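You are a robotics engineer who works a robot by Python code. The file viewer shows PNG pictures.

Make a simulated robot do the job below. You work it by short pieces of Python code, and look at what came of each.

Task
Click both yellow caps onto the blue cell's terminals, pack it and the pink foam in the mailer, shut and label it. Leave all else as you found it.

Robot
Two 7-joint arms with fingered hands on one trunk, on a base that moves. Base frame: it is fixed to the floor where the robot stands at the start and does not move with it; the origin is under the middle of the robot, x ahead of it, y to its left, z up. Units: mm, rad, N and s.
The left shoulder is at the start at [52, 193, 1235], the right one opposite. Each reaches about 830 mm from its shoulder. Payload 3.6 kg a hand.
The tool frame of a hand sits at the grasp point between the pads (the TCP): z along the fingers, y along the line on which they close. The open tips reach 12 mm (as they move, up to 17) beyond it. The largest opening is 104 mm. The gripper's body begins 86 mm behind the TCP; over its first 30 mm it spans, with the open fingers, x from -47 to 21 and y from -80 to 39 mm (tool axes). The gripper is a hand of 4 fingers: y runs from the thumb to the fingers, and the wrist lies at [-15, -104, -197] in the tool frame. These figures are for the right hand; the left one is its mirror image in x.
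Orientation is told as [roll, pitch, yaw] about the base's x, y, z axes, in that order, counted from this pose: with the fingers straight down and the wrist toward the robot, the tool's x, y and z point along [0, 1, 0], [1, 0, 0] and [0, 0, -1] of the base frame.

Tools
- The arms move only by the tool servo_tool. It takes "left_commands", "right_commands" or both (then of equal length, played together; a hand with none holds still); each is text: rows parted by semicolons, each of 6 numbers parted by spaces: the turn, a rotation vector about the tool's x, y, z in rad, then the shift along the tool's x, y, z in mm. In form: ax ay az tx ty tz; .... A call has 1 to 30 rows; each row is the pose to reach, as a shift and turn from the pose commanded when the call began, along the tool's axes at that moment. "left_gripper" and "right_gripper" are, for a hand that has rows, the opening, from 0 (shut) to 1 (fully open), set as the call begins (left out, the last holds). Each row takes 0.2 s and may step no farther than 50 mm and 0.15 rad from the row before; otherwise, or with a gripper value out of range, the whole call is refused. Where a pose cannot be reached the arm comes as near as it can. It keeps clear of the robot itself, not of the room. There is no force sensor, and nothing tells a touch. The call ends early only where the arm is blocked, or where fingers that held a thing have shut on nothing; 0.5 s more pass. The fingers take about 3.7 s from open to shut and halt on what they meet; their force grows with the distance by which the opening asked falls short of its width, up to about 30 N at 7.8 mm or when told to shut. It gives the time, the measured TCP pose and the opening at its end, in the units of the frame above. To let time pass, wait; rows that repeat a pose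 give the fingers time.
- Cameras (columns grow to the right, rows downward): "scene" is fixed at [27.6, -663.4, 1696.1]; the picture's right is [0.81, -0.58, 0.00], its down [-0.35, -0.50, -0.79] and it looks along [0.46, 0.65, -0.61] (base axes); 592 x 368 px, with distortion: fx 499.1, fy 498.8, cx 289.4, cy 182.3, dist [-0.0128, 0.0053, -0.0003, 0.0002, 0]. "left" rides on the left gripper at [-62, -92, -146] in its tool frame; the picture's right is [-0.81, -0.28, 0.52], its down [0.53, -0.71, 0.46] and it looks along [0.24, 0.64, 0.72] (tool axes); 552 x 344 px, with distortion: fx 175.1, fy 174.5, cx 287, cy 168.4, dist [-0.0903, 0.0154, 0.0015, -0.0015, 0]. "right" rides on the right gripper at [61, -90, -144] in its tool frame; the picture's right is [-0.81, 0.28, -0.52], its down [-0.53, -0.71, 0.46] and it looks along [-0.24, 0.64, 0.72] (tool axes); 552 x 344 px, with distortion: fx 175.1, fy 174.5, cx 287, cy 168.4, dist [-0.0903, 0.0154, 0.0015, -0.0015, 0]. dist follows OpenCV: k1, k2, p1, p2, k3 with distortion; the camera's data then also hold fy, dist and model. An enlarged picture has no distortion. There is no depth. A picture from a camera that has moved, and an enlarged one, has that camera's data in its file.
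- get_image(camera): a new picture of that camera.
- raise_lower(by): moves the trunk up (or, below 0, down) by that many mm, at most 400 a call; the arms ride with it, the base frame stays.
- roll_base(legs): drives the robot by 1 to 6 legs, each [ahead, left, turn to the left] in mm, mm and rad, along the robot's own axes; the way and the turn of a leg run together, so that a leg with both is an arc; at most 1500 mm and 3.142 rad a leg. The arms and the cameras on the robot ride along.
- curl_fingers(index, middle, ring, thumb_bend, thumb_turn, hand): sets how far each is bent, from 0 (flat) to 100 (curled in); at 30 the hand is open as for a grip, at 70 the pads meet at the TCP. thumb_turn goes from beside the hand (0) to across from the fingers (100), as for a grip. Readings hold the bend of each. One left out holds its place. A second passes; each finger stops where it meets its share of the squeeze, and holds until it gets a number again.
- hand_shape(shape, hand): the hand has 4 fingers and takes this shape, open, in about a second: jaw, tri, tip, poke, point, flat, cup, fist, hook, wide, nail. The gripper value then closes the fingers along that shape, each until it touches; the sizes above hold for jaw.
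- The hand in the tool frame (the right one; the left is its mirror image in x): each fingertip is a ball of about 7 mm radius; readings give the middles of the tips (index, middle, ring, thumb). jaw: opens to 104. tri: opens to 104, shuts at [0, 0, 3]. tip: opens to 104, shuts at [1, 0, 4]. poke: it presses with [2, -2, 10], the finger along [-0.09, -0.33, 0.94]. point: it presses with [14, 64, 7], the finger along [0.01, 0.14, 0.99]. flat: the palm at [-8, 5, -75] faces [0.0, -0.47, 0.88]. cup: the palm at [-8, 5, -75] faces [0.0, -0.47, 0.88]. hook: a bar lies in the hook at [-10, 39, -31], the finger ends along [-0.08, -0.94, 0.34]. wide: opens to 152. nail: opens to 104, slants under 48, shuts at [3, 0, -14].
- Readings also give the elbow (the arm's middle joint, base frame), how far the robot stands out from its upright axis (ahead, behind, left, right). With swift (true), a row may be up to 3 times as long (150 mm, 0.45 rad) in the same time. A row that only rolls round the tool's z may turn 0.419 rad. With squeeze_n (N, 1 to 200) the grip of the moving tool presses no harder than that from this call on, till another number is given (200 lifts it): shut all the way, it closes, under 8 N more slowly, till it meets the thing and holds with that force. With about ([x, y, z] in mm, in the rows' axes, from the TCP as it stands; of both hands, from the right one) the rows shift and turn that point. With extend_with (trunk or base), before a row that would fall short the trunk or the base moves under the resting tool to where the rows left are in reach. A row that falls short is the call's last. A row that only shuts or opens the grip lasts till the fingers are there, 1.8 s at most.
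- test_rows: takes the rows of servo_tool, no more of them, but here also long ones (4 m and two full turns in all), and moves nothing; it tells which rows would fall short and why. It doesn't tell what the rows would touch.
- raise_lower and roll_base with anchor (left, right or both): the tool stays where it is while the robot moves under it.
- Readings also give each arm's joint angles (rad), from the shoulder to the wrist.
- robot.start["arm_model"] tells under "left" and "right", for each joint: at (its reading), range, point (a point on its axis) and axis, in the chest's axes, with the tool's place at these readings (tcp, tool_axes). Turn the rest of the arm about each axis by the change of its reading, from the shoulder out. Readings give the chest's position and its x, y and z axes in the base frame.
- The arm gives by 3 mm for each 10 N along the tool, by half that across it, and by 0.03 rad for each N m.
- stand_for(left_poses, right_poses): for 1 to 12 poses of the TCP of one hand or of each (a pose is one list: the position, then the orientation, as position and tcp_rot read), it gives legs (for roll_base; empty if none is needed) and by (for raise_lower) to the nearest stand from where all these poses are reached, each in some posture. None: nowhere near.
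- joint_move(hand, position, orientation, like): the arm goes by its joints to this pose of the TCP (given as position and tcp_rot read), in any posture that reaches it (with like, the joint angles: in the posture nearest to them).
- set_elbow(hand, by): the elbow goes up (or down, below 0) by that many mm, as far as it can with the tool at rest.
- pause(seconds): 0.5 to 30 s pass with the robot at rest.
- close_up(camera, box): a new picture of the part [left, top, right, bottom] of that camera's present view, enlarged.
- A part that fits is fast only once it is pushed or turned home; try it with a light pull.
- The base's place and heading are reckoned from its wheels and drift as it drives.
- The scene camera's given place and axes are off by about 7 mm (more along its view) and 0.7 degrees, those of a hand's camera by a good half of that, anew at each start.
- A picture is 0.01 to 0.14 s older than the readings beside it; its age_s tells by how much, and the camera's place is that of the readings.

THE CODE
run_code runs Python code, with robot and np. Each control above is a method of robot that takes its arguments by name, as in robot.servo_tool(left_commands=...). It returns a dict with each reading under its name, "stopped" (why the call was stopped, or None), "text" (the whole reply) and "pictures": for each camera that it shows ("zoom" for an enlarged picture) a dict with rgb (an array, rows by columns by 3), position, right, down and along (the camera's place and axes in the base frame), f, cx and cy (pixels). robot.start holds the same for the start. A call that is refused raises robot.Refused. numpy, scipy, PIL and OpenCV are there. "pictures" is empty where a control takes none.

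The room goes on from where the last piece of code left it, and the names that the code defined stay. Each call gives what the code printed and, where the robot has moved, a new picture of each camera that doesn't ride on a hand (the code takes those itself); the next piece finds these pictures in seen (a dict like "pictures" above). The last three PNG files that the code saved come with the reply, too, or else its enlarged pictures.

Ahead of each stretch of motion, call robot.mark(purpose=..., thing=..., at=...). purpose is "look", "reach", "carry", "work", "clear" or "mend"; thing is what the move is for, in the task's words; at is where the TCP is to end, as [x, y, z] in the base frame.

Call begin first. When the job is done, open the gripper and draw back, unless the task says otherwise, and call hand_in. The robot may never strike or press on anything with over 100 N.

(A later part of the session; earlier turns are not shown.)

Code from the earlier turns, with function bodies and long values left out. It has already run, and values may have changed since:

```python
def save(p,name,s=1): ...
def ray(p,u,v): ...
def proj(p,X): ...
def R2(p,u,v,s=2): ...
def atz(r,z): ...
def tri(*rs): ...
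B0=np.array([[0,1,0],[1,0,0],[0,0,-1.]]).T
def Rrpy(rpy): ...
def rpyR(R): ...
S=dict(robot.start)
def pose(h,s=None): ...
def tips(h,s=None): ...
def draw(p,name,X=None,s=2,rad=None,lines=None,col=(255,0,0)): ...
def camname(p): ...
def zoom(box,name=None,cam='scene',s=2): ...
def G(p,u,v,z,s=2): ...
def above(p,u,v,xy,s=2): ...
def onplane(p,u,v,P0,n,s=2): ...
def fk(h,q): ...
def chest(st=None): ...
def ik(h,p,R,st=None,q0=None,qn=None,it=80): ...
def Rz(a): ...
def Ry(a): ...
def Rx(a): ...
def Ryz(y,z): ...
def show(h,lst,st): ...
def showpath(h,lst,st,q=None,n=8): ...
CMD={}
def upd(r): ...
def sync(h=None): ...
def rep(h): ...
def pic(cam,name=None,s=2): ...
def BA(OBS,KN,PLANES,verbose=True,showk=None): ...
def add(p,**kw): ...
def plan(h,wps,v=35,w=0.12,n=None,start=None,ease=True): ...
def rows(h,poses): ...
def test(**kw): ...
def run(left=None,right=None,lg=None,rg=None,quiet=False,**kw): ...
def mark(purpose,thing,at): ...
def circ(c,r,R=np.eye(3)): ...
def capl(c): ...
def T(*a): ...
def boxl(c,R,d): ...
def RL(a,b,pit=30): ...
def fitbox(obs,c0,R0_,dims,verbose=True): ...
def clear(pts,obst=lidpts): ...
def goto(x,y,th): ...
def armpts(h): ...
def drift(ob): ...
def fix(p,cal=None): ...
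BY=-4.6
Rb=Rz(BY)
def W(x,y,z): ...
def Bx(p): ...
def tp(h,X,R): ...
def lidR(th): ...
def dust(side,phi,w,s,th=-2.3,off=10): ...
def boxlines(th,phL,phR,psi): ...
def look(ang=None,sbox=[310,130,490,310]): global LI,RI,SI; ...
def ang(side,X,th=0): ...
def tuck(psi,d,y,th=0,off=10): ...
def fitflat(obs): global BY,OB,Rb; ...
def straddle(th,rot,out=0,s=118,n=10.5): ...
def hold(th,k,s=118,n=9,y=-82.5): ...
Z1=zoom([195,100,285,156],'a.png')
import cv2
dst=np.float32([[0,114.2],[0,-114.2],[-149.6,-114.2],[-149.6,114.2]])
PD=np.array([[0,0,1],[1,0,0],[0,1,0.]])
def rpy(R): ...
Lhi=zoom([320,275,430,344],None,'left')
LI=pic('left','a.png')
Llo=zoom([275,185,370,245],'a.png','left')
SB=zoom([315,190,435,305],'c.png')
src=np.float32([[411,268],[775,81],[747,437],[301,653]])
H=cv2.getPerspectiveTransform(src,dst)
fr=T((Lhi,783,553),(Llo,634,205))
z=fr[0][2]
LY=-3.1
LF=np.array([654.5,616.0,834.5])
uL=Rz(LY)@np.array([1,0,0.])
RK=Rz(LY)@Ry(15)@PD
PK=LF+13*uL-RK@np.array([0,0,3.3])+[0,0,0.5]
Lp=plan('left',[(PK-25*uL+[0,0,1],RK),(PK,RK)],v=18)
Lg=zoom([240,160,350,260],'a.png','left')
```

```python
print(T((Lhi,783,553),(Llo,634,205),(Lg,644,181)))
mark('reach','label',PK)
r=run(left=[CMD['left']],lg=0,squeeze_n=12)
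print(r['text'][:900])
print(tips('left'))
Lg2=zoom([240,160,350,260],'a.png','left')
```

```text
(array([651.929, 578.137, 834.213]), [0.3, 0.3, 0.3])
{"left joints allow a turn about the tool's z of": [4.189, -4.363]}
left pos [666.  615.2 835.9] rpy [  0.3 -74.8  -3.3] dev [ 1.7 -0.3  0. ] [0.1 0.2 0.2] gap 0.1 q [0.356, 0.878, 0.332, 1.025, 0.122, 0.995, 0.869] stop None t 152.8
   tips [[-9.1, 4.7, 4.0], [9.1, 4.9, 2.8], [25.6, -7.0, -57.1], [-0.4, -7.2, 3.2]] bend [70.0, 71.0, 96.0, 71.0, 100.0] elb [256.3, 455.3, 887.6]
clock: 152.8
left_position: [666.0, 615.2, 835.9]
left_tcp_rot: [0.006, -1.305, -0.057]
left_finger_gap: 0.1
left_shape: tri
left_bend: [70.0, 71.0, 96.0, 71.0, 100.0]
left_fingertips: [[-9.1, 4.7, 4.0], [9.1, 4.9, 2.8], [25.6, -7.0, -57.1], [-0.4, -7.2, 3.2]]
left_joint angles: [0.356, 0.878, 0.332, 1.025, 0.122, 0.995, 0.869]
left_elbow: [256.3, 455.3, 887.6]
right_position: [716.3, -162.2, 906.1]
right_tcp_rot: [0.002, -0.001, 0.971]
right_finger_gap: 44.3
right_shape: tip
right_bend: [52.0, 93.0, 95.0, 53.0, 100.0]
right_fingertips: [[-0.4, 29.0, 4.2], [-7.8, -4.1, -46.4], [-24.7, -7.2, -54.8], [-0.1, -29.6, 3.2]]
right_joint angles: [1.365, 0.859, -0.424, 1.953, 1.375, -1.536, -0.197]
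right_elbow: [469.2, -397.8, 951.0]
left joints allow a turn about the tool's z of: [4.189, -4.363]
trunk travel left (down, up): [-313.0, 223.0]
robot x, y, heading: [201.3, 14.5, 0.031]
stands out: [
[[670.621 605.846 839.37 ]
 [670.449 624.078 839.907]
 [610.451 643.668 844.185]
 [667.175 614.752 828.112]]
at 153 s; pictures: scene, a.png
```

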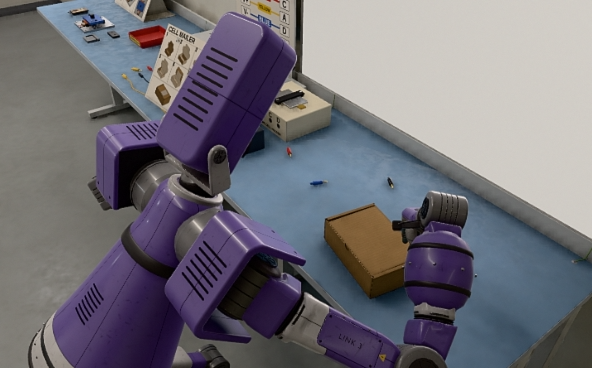

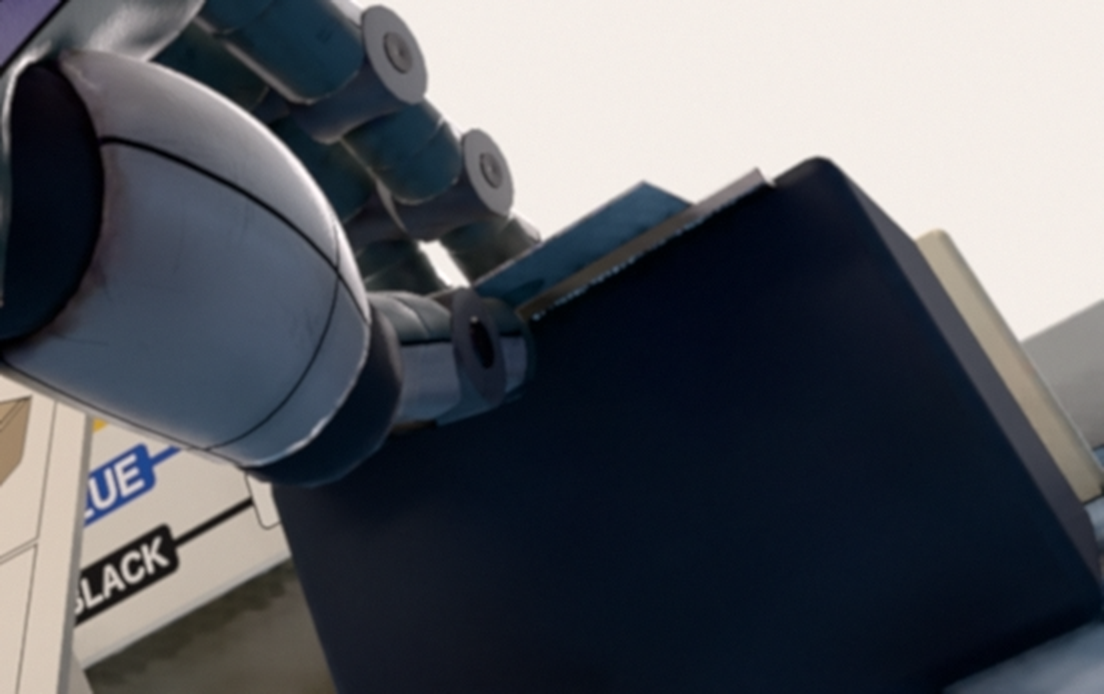

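```python
tg=PK-8*uL+[0,0,45]
Lp=plan('left',[(PK+[0,0,8],RK),(tg,RK)],v=9)
mark('carry','label',tg)
r=run(left=Lp)
Lg3=zoom([240,160,370,290],'a.png','left');LI=pic('left','b.png');RI=pic('right');save(zoom([150,0,290,50],None,'right'),'c.png',2)
```

```text
{"left joints allow a turn about the tool's z of": [4.363, -4.014]}
left pos [655.7 614.2 880.9] rpy [  0.3 -74.7  -3.2] dev [-0.6 -1.7  0. ] [0.1 0.3 0.3] gap 0.1 q [0.187, 0.915, 0.476, 1.222, 0.164, 0.874, 0.902] stop None t 154.6
   tips [[-9.3, 4.3, 4.6], [7.9, 5.6, 3.1], [24.8, -3.8, -66.0], [-0.4, -6.2, 3.3]] bend [70.0, 71.0, 100.0, 71.0, 100.0] elb [225.7, 462.6, 908.8]
at 155 s; pictures: scene, a.png, b.png, c.png
```

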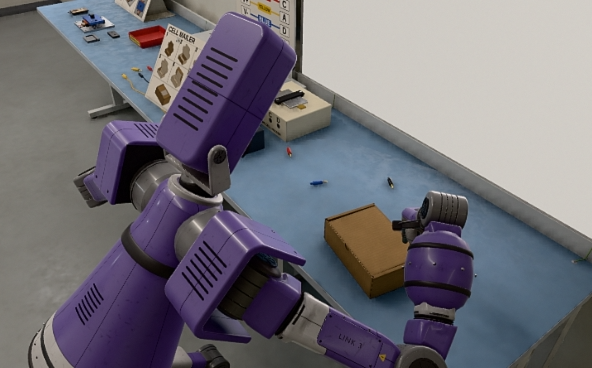

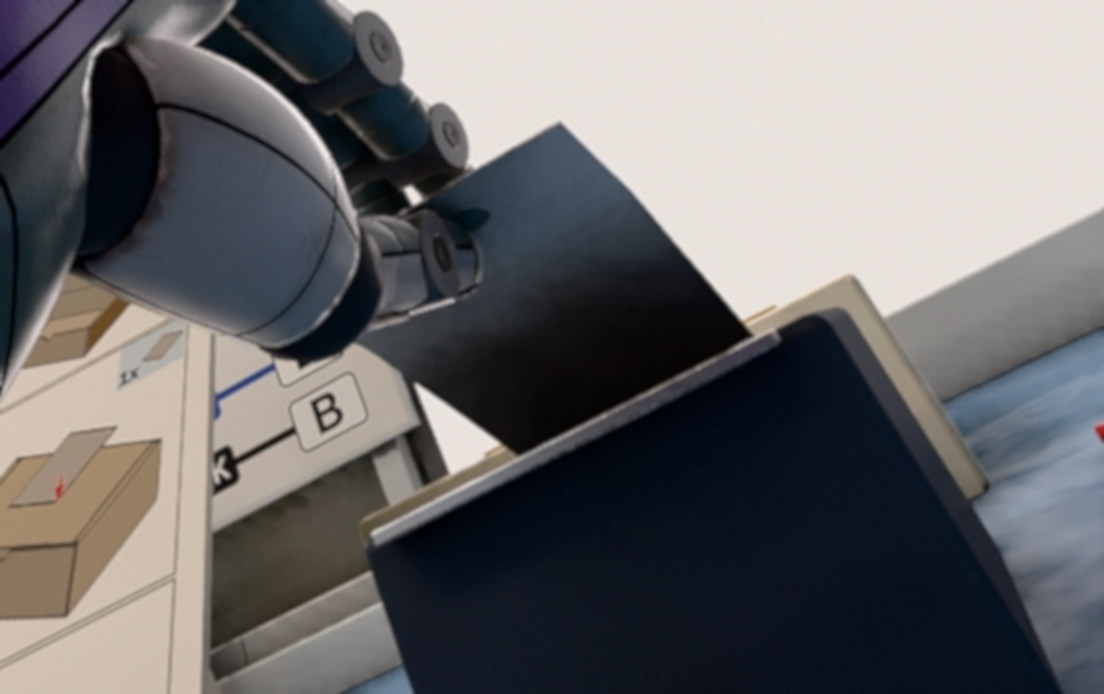

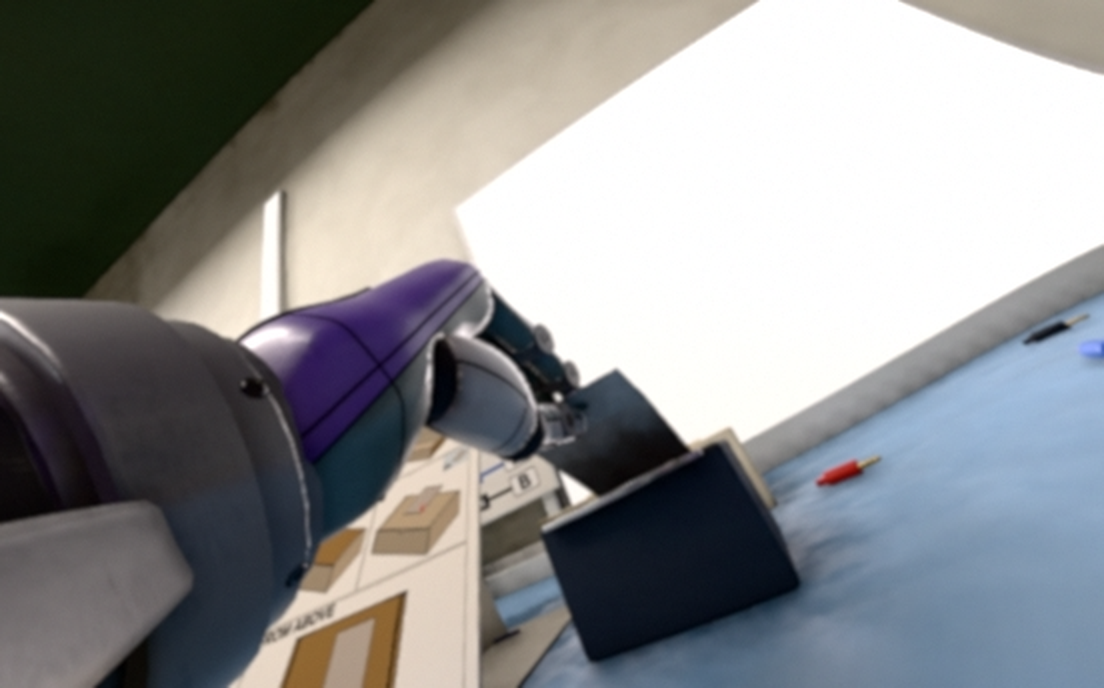

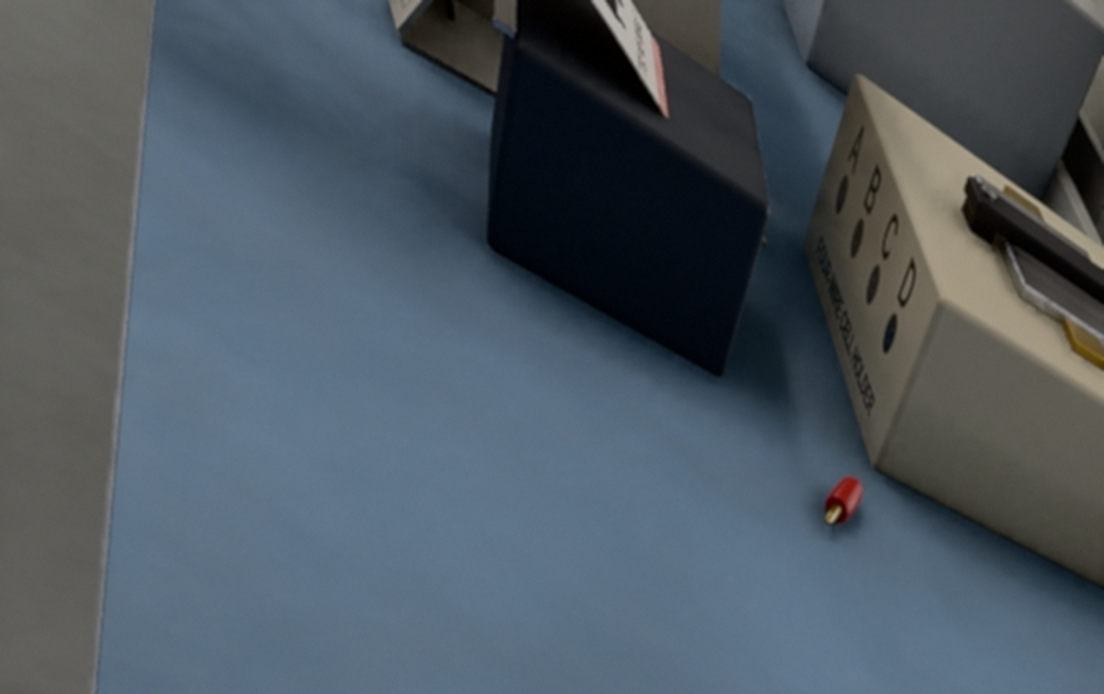

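```python
RH=Rz(BY)@Ry(15)@PD
hov=W(-120,-19.5,105)
Lp=plan('left',[(tg+[-10,-8,55],RK),([650,480,955],RK),([680,60,948],RH),(hov,RH)],v=38)
print(len(Lp))
test(left=Lp)
L2=plan('left',[(W(-122,-19.5,25),Rz(BY)@Ry(20)@PD)],start=Lp[-1],v=30)
test(left=Lp+L2)
q=np.array(S['left_joint angles'])
showpath('left',[('now',*CMD['left']),('hov',hov,RH),('pl',*L2[-1])],None,q)
```

```text
20
every row is in reach
left fingertips at the last pose, as now bent (base frame): [[692.0, -62.0, 937.0], [694.0, -45.0, 939.0], [629.0, -18.0, 948.0], [690.0, -53.0, 928.0]]
every row is in reach
left fingertips at the last pose, as now bent (base frame): [[690.0, -62.0, 857.0], [692.0, -45.0, 858.0], [628.0, -17.0, 874.0], [687.0, -52.0, 848.0]]
l now [0.25 0.86 0.53 1.21 0.01 0.88 0.99] err 0.0 0 m6 9 elb [231. 452. 892.] wr [440. 643. 831.]
l hov [ 0.19 -0.38 -0.54  2.12 -0.59  0.05  0.  ] err 23.1 0.0 m6 0.02 elb [198.  74. 811.] wr [471.   5. 878.]
l pl [ 0.27 -0.21 -0.59  1.97  0.89  0.25 -1.32] err 0.0 19.0 m6 0.07 elb [211. 124. 788.] wr [470.  -0. 826.]
at 155 s; pictures: scene
```

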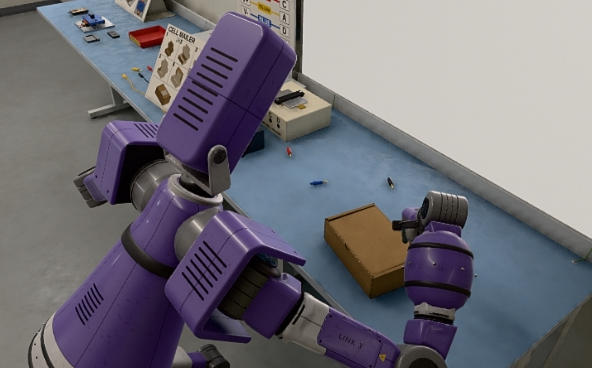

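```python
mark('carry','label',hov)
r=run(left=Lp)
LI=zoom([240,160,370,290],'a.png','left');RI=pic('right','b.png');SI=zoom([300,160,440,300],'c.png')
```

```text
{"left joints allow a turn about the tool's z of": [4.363, -0.873]}
left pos [687.4 -53.1 934.4] rpy [  0.8 -74.8  -9.9] dev [ 0.1 -2.1 -2.6] [0.2 0.2 0.2] gap 0.1 q [0.648, 0.086, -0.927, 2.103, -1.475, -0.716, 1.237] stop None t 160.0
   tips [[-9.3, 4.3, 4.6], [8.1, 4.8, 3.0], [24.8, -3.8, -66.0], [-1.2, -6.1, 1.9]] bend [70.0, 71.0, 100.0, 71.0, 100.0] elb [317.5, 208.5, 771.9]
at 160 s; pictures: scene, a.png, b.png, c.png
```

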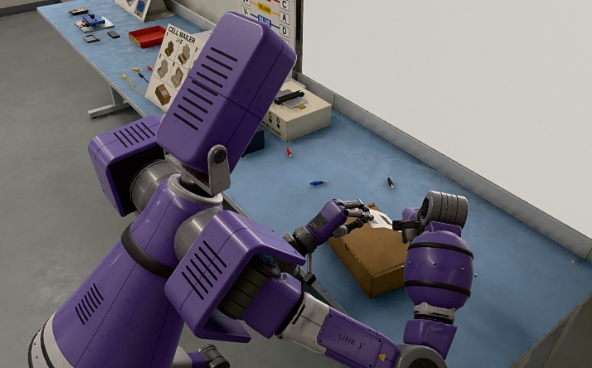

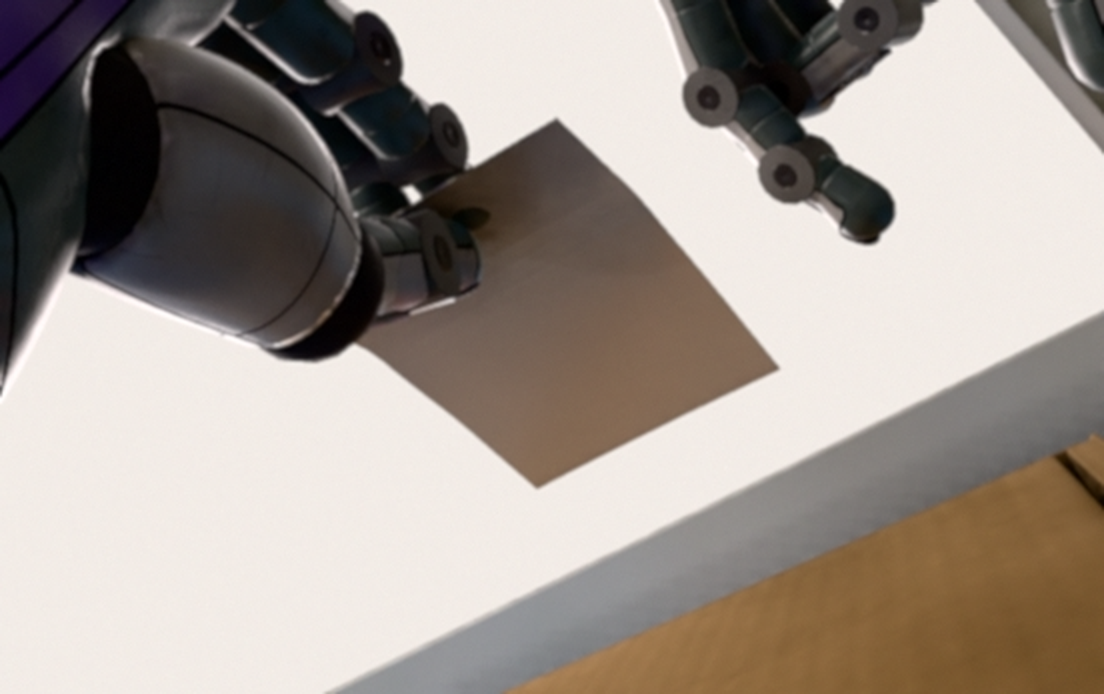

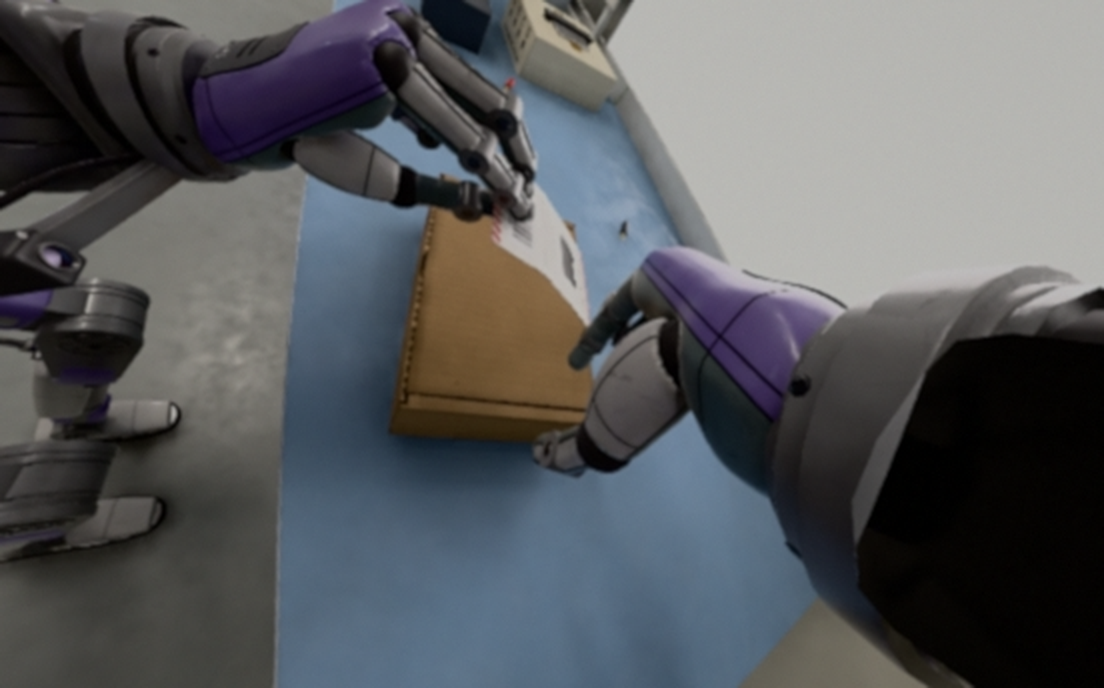

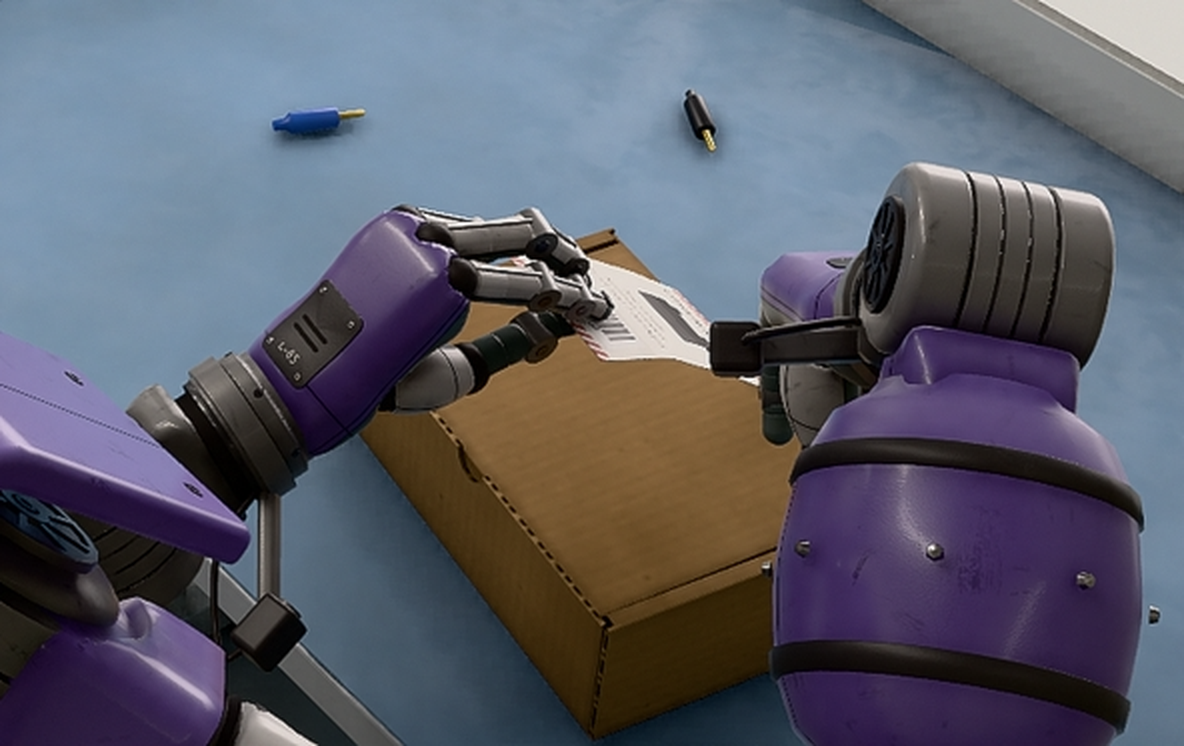

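```python
La=LI;Ra=zoom([190,75,305,175],'a.png','right');Sa=zoom([335,195,415,245],'b.png')
```

```text
at 160 s; pictures: a.png, b.png
```

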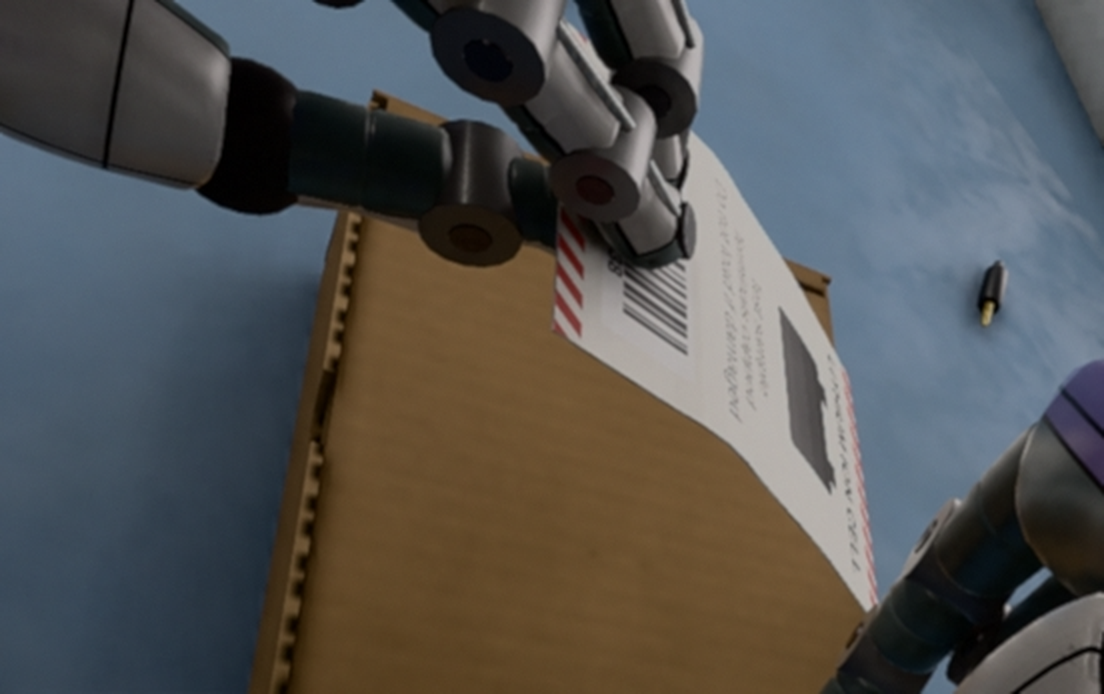

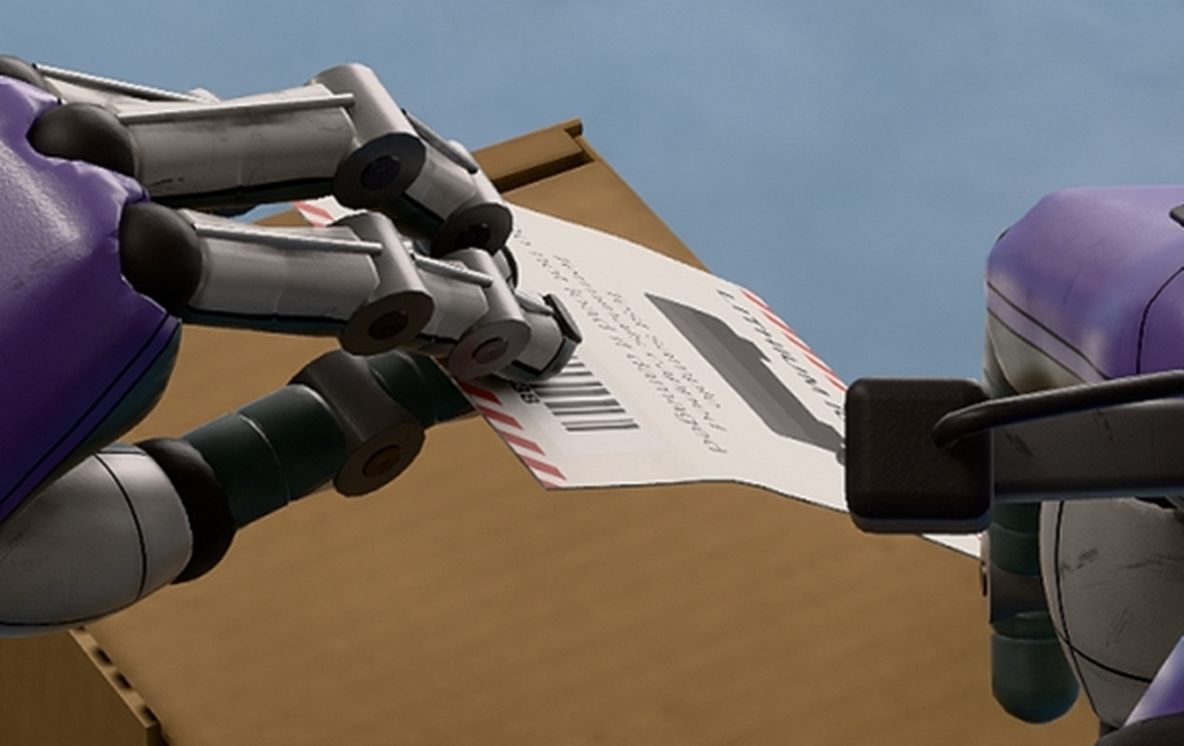

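```python
M={}
for nm,o in dict(FR=[(La,557,118),(Ra,553,331),(Sa,547,489)],BL=[(La,538,488),(Sa,745,286),(Ra,845,364)],BR=[(La,780,369),(Sa,990,563)],kink=[(La,631,190),(Ra,729,443),(Sa,735,481)],thIP=[(La,440,250),(Ra,470,238),(Sa,381,460)],thMP=[(Ra,245,137),(Sa,165,510)]).items():
    x,e=T(*o);M[nm]=x;p,R=pose('left');print(nm,Bx(x).round(1),e,'tool',((x-p)@R).round(1))
print('TCP',Bx(pose('left')[0]),[Bx(x).round(1) for x in tips('left')])
print(np.linalg.norm(M['BL']-M['BR']),np.linalg.norm(M['FR']-M['kink']),np.linalg.norm(M['BR']-M['kink']))
print('box corners',Bx(T((Ra,831,279),(Sa,579,119))[0]),Bx(T((Ra,375,90),(SB,268,184))[0]))
print(armpts('left').round())
```

```text
FR [-129.2  -57.9  101.9] [0.5, 0.4, 0.3] tool [-36.3  -2.9  -9.4]
BL [-32.7  18.5  46.8] [2.5, 0.5, 2.0] tool [ 39.4 -30.9  98.6]
BR [-36.8 -57.3  46.4] [2.1, 2.1] tool [-36.4 -32.2  94.3]
kink [-93.8 -58.1  90.4] [0.3, 0.4, 0.5] tool [-36.8  -4.7  27.8]
thIP [-139.4  -29.4   88.7] [0.4, 0.4, 0.5] tool [ -7.9 -18.4 -15.6]
thMP [-173.8  -21.4   85.6] [0.3, 0.3] tool [  0.3 -30.5 -47.9]
TCP [-119.566  -21.512  102.4  ] [array([-114. ,  -30.8,  105.3]), array([-115.4,  -13.4,  106.3]), array([-184.3,    3. ,  116.2]), array([-119.3,  -22.7,   96. ])]
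75.91804263933051 37.25547507105436 71.96948035412335
box corners [  3.912 115.562  -1.388] [-147.276  117.222   -0.992]
[[ 283.  140. 1083.]
 [ 280.  208. 1083.]
 [ 286.  216.  990.]
 [ 317.  213.  772.]
 [ 375.  138.  790.]
 [ 475.   -2.  884.]
 [ 526.  -10.  904.]]
at 160 s; pictures: none, as the robot has not moved
```

```python
KT=np.array([1.5,-4.7,27.8])
def lay(a,pit,dz=0):
    R=Rz(BY)@Ry(pit)@PD;k=W(-18-76*np.cos(np.radians(a)),-18.5,76*np.sin(np.radians(a))+dz);return (k-R@KT,R)
wp=[lay(37.5,15,12),lay(37.5,15,1),lay(28,17,1.5),lay(18,21,1.5),lay(9,25,1.5),lay(0,29,2.5)]
for p,R in wp: print(Bx(p).round(1),'IP bottom',(Bx(p+R@[0,-18.4,-15.6])-[0,0,8.5]).round(1))
Lp=plan('left',wp,v=12,w=0.06);print(len(Lp))
test(left=Lp)
mark('carry','label',wp[-1][0])
r=run(left=Lp)
print('TCP',Bx(pose('left')[0]))
def tgt(p,name):
    c=[W(-18,18.5,0),W(-18,-57.5,0),W(-131.5,-57.5,-2),W(-131.5,18.5,-2),W(-18,18.5,0)]
    draw(fix(p),name,lines=[[a+(b-a)*t for a,b in zip(c[:-1],c[1:]) for t in np.linspace(0,1,6)]])
La=zoom([240,150,370,260],'a.png','left');Ra=zoom([180,85,305,215],None,'right');Sa=zoom([320,195,425,275],None);tgt(Ra,'b.png');tgt(Sa,'c.png')
```

```text
[-103.9  -20.    70. ] IP bottom [-123.8  -20.    47.8]
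[-103.9  -20.    59. ] IP bottom [-123.8  -20.    36.8]
[-110.3  -20.    49.8] IP bottom [-130.6  -20.    28.3]
[-114.5  -20.    39.3] IP bottom [-135.7  -20.    19.2]
[-116.3  -20.    29.4] IP bottom [-138.2  -20.    10.8]
[-116.   -20.    20.1] IP bottom [-138.6  -20.     3.1]
10
every row is in reach
left fingertips at the last pose, as now bent (base frame): [[696.0, -63.0, 851.0], [699.0, -47.0, 852.0], [637.0, -19.0, 878.0], [691.0, -54.0, 843.0]]
{"left joints allow a turn about the tool's z of": [4.189, -0.698]}
left pos [691.4 -53.3 849.9] rpy [  0.2 -60.7  -9.7] dev [ 0.3 -1.1 -2.2] [ 0.2  0.2 -0.2] gap 0.1 q [0.625, 0.115, -0.935, 2.035, -1.258, -0.792, 1.148] stop None t 162.3
   tips [[-9.3, 4.3, 4.6], [8.1, 4.8, 3.0], [24.8, -3.8, -66.0], [-1.2, -6.1, 1.9]] bend [70.0, 71.0, 100.0, 71.0, 100.0] elb [306.5, 222.0, 772.1]
TCP [-115.586  -21.061   17.9  ]
at 162 s; pictures: scene, a.png, b.png, c.png
```

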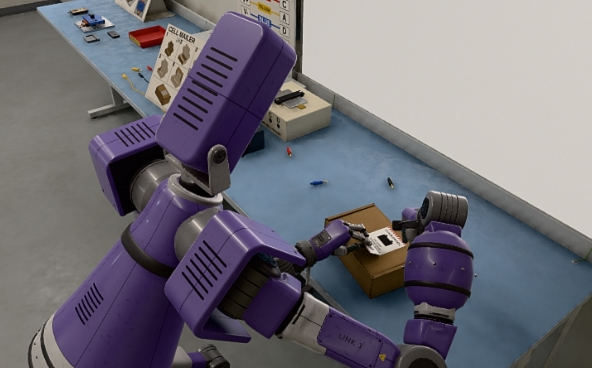

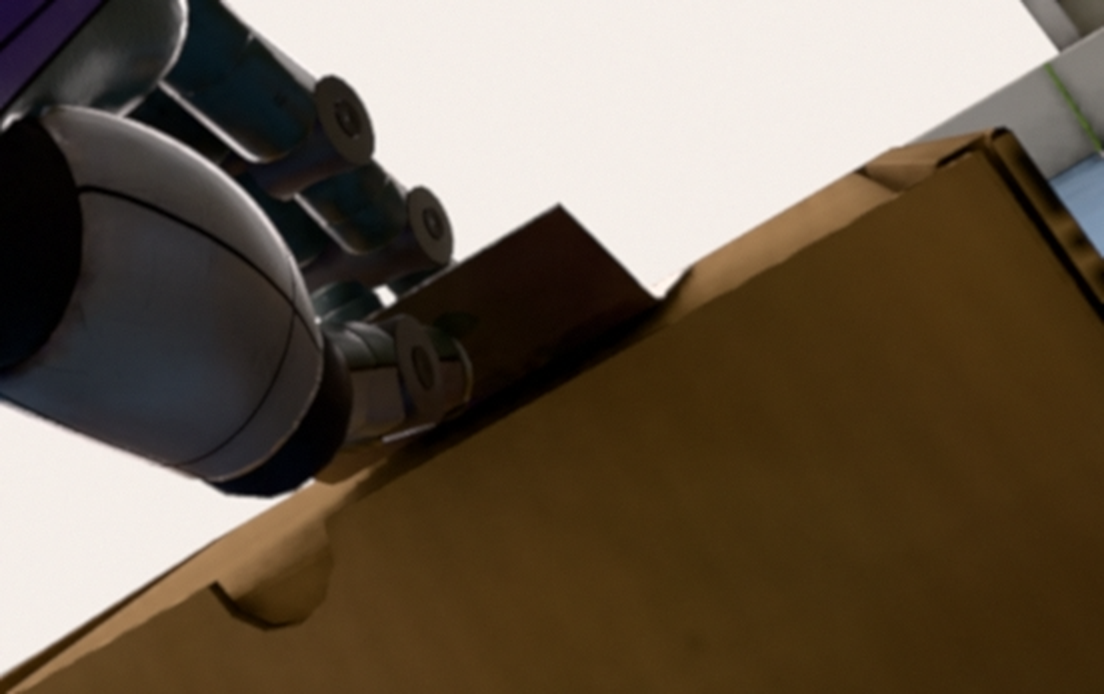

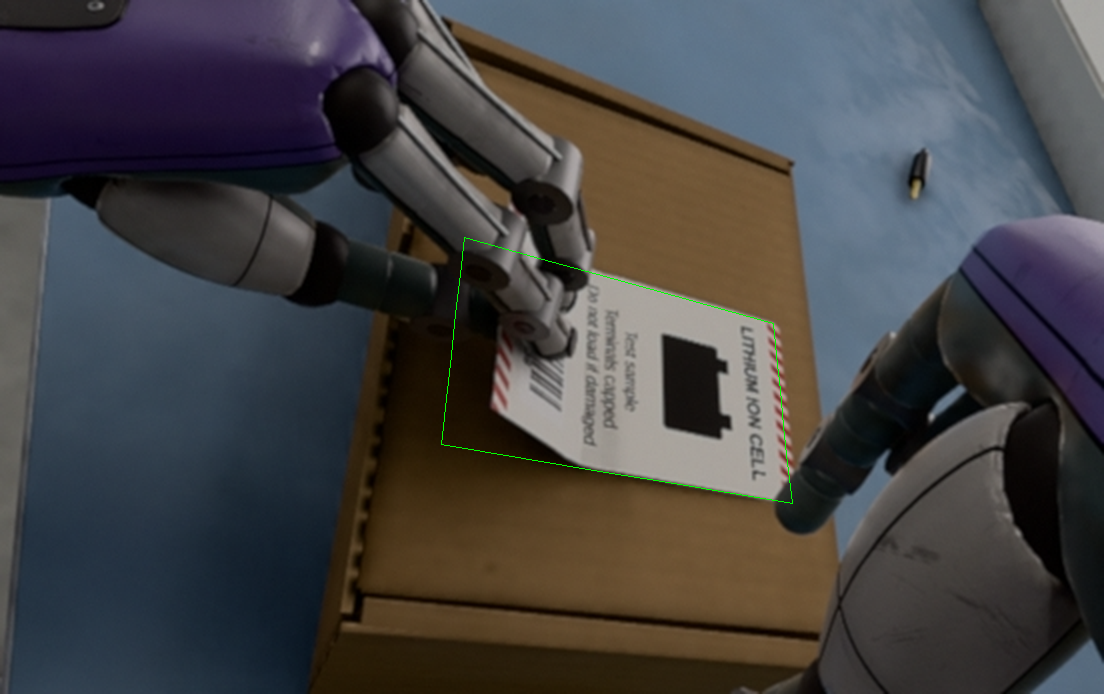

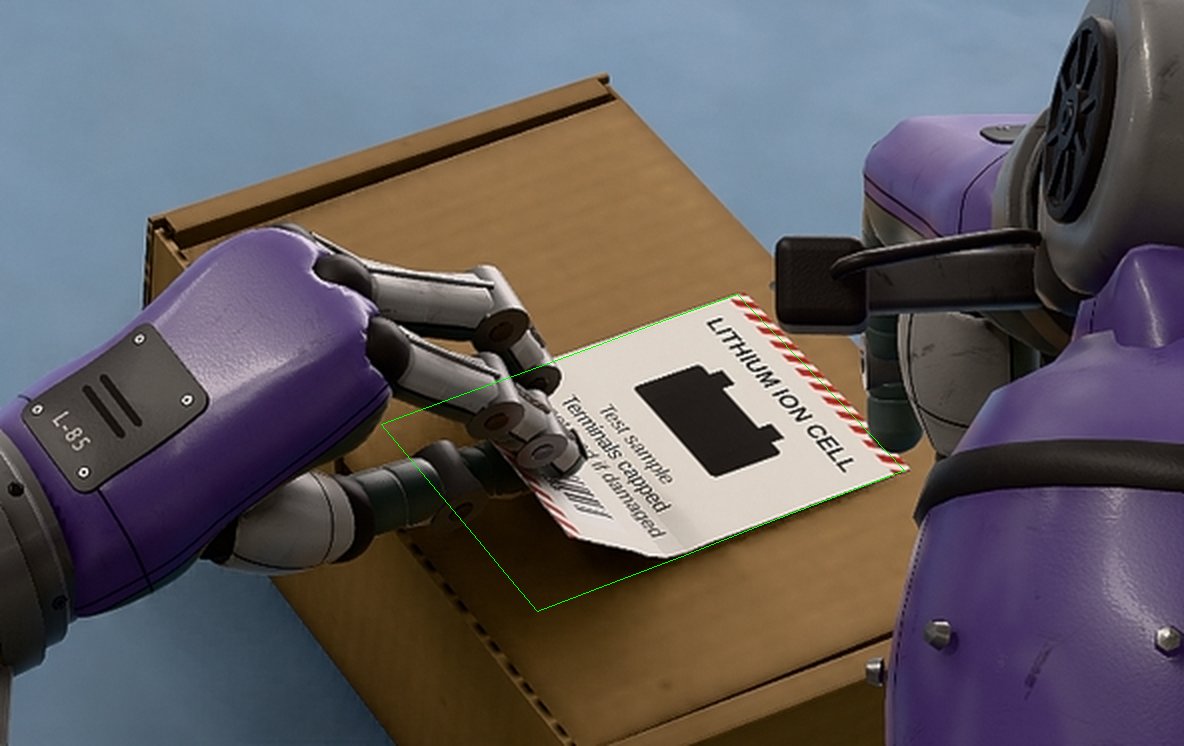

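```python
RP=Rz(BY+85)@B0
def prs(x,z): return (W(x,-19.5,z),RP)
Rp=plan('right',[(W(-42,-35,45),Rz(BY+83)@B0),prs(-37,20)],v=32)
Rp+=plan('right',[prs(-37,8.5)],start=Rp[-1],n=3)
test(right=Rp)
mark('work','label',Rp[-1][0])
r=run(right=Rp,rg=0.24)
print('TCP',Bx(pose('right')[0]),[Bx(x).round(1) for x in tips('right')])
La=zoom([260,120,390,240],'a.png','left');Ra=zoom([150,110,330,290],None,'right');Sa=zoom([320,195,425,275],None);tgt(Ra,'b.png');tgt(Sa,'c.png')
```

```text
every row is in reach
right fingertips at the last pose, as now bent (base frame): [[777.0, -37.0, 835.0], [777.0, -71.0, 887.0], [793.0, -78.0, 895.0], [763.0, -94.0, 837.0]]
{"right joints allow a turn about the tool's z of": [1.745, -2.269]}
right pos [768.6 -63.5 844.3] rpy [ 0.1 -0.5 75.9] dev [-0.6  1.   3.8] [ 0.5 -0.1  0.2] gap 24.4 q [1.492, 0.531, -0.644, 1.567, 1.326, -1.496, -0.599] stop None t 164.5
   tips [[0.3, 18.6, 4.0], [-7.8, -4.1, -46.4], [-24.7, -7.2, -54.8], [-0.7, -21.3, 3.2]] bend [60.0, 93.0, 95.0, 60.0, 100.0] elb [531.0, -312.8, 929.1]
TCP [-37.753 -18.626  12.3  ] [array([-36.5,  -0. ,   8.4]), array([-30.3, -23.7,  58.7]), array([-13.7, -28.3,  67. ]), array([-38.8, -39.9,   8.9])]
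at 164 s; pictures: scene, a.png, b.png, c.png
```

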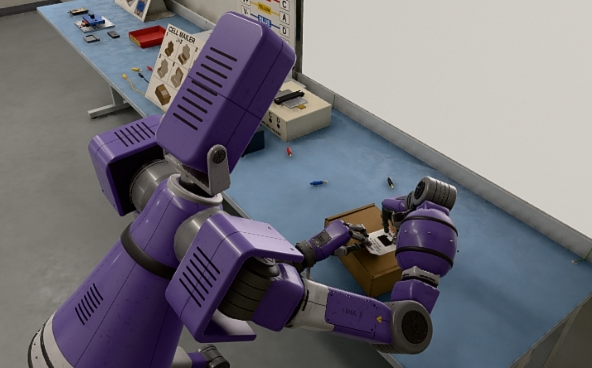

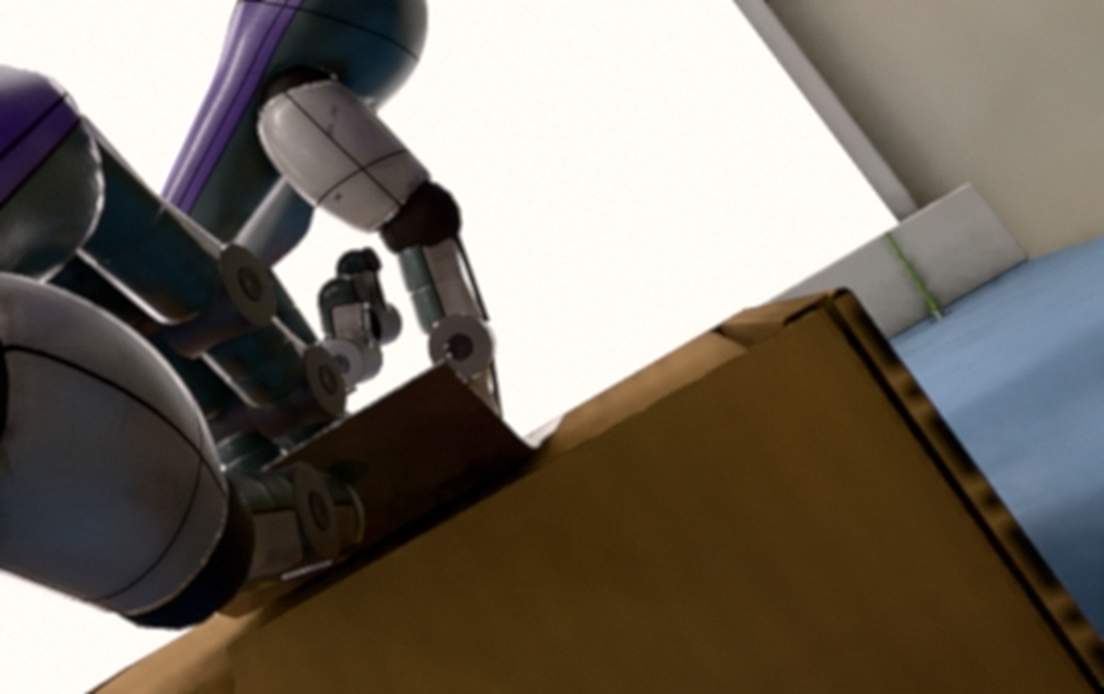

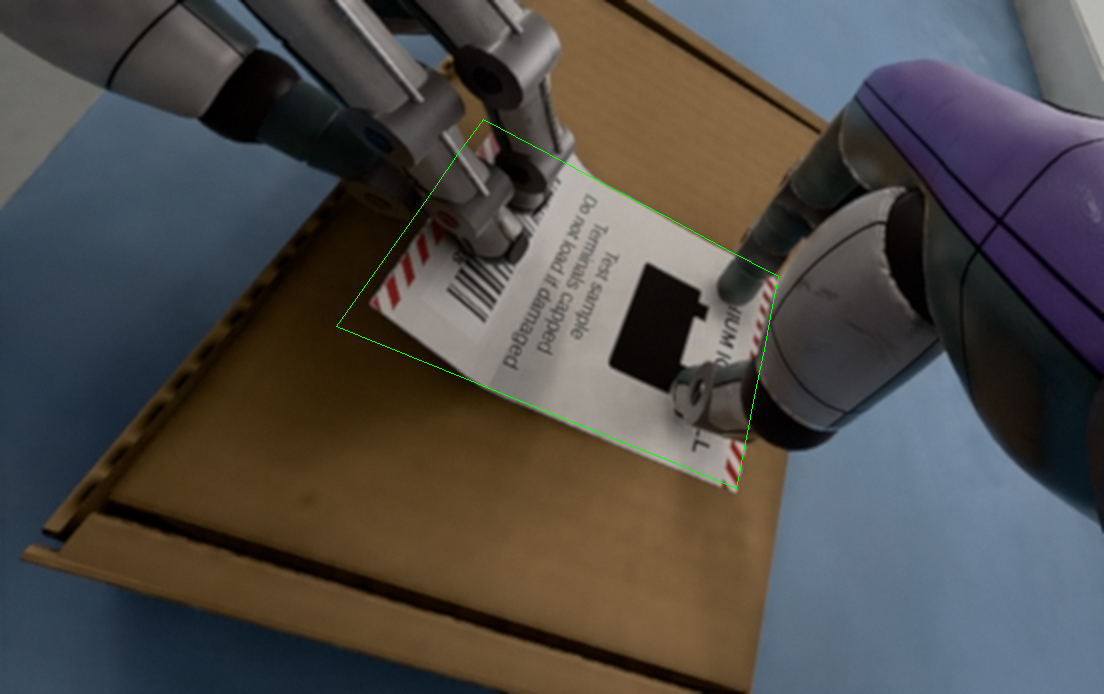

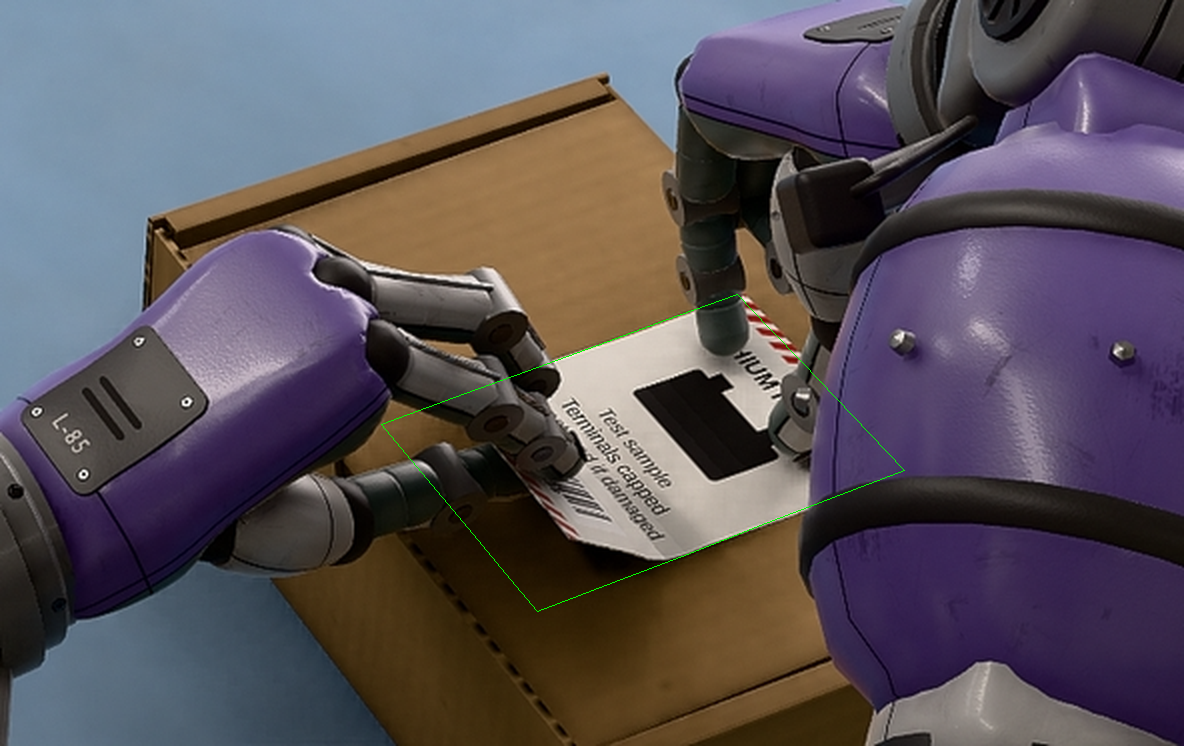

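```python
p0,R0_=CMD['left']
Rout=Rz(BY-10)@Ry(45)@PD
Lp=plan('left',[(p0+Rb@[-22,0,9],R0_),(p0+Rb@[-50,8,20],R0_)],v=13,ease=False)
Lp+=plan('left',[(W(-205,70,55),Rz(BY-5)@Ry(38)@PD),(W(-225,140,70),Rout)],start=Lp[-1],v=35)
test(left=Lp)
mark('clear','label',Lp[-1][0])
r=upd(robot.curl_fingers(index=60,middle=60,hand='left'));print(r['stopped']);rep('left')
r=run(left=Lp,lg=0.6,squeeze_n=200)
La=pic('left','a.png');Ra=zoom([150,110,330,290],None,'right');Sa=zoom([320,195,425,275],None);tgt(Ra,'b.png');tgt(Sa,'c.png')
```

```text
left hand would fall short: row 8, 9, 10, 11 (row 8: joint 4 at its end (1 is at the shoulder); short by 15.0 mm and 0.035 rad; the last pose is in reach with the trunk moved by 100.0 mm; with extend_with the robot looks for a place from which the rows are in reach)
left fingertips at the last pose, as now bent (base frame): [[613.0, 111.0, 900.0], [619.0, 127.0, 901.0], [572.0, 162.0, 944.0], [607.0, 122.0, 895.0]]
None
left pos [690.6 -52.2 849.9] rpy [  0.2 -60.7  -9.6] dev [-0.5 -0.  -2.2] [ 0.2  0.2 -0. ] gap 9.3 q [0.625, 0.115, -0.935, 2.033, -1.262, -0.791, 1.152] stop None t 165.8
   tips [[-10.6, 15.5, 6.1], [6.3, 17.9, 4.2], [24.8, -3.8, -66.0], [-0.2, -6.8, 3.9]] bend [61.0, 62.0, 100.0, 71.0, 100.0] elb [306.5, 222.0, 772.1]
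{'left hand out of reach, approached as far as the arm can': 'row 8 (row 8: joint 4 at its end (1 is at the shoulder); short by 15.0 mm and 0.035 rad)', "left joints allow a turn about the tool's z of": [0.0, -0.698]}
left pos [623.4  29.6 880.8] rpy [  0.1 -54.1 -12.8] dev [ 13.9 -93.8 -21.2] [-2.4 -8.8  6.6] gap 61.6 q [0.503, 0.415, -0.881, 2.505, -0.892, -0.918, 0.878] stop None t 168.6
   tips [[-8.9, 38.5, 3.7], [9.0, 38.0, 4.4], [24.8, -7.0, -55.8], [0.1, -39.0, 3.3]] bend [46.0, 46.0, 95.0, 46.0, 99.0] elb [268.6, 312.8, 786.8]
at 169 s; pictures: scene, a.png, b.png, c.png
```

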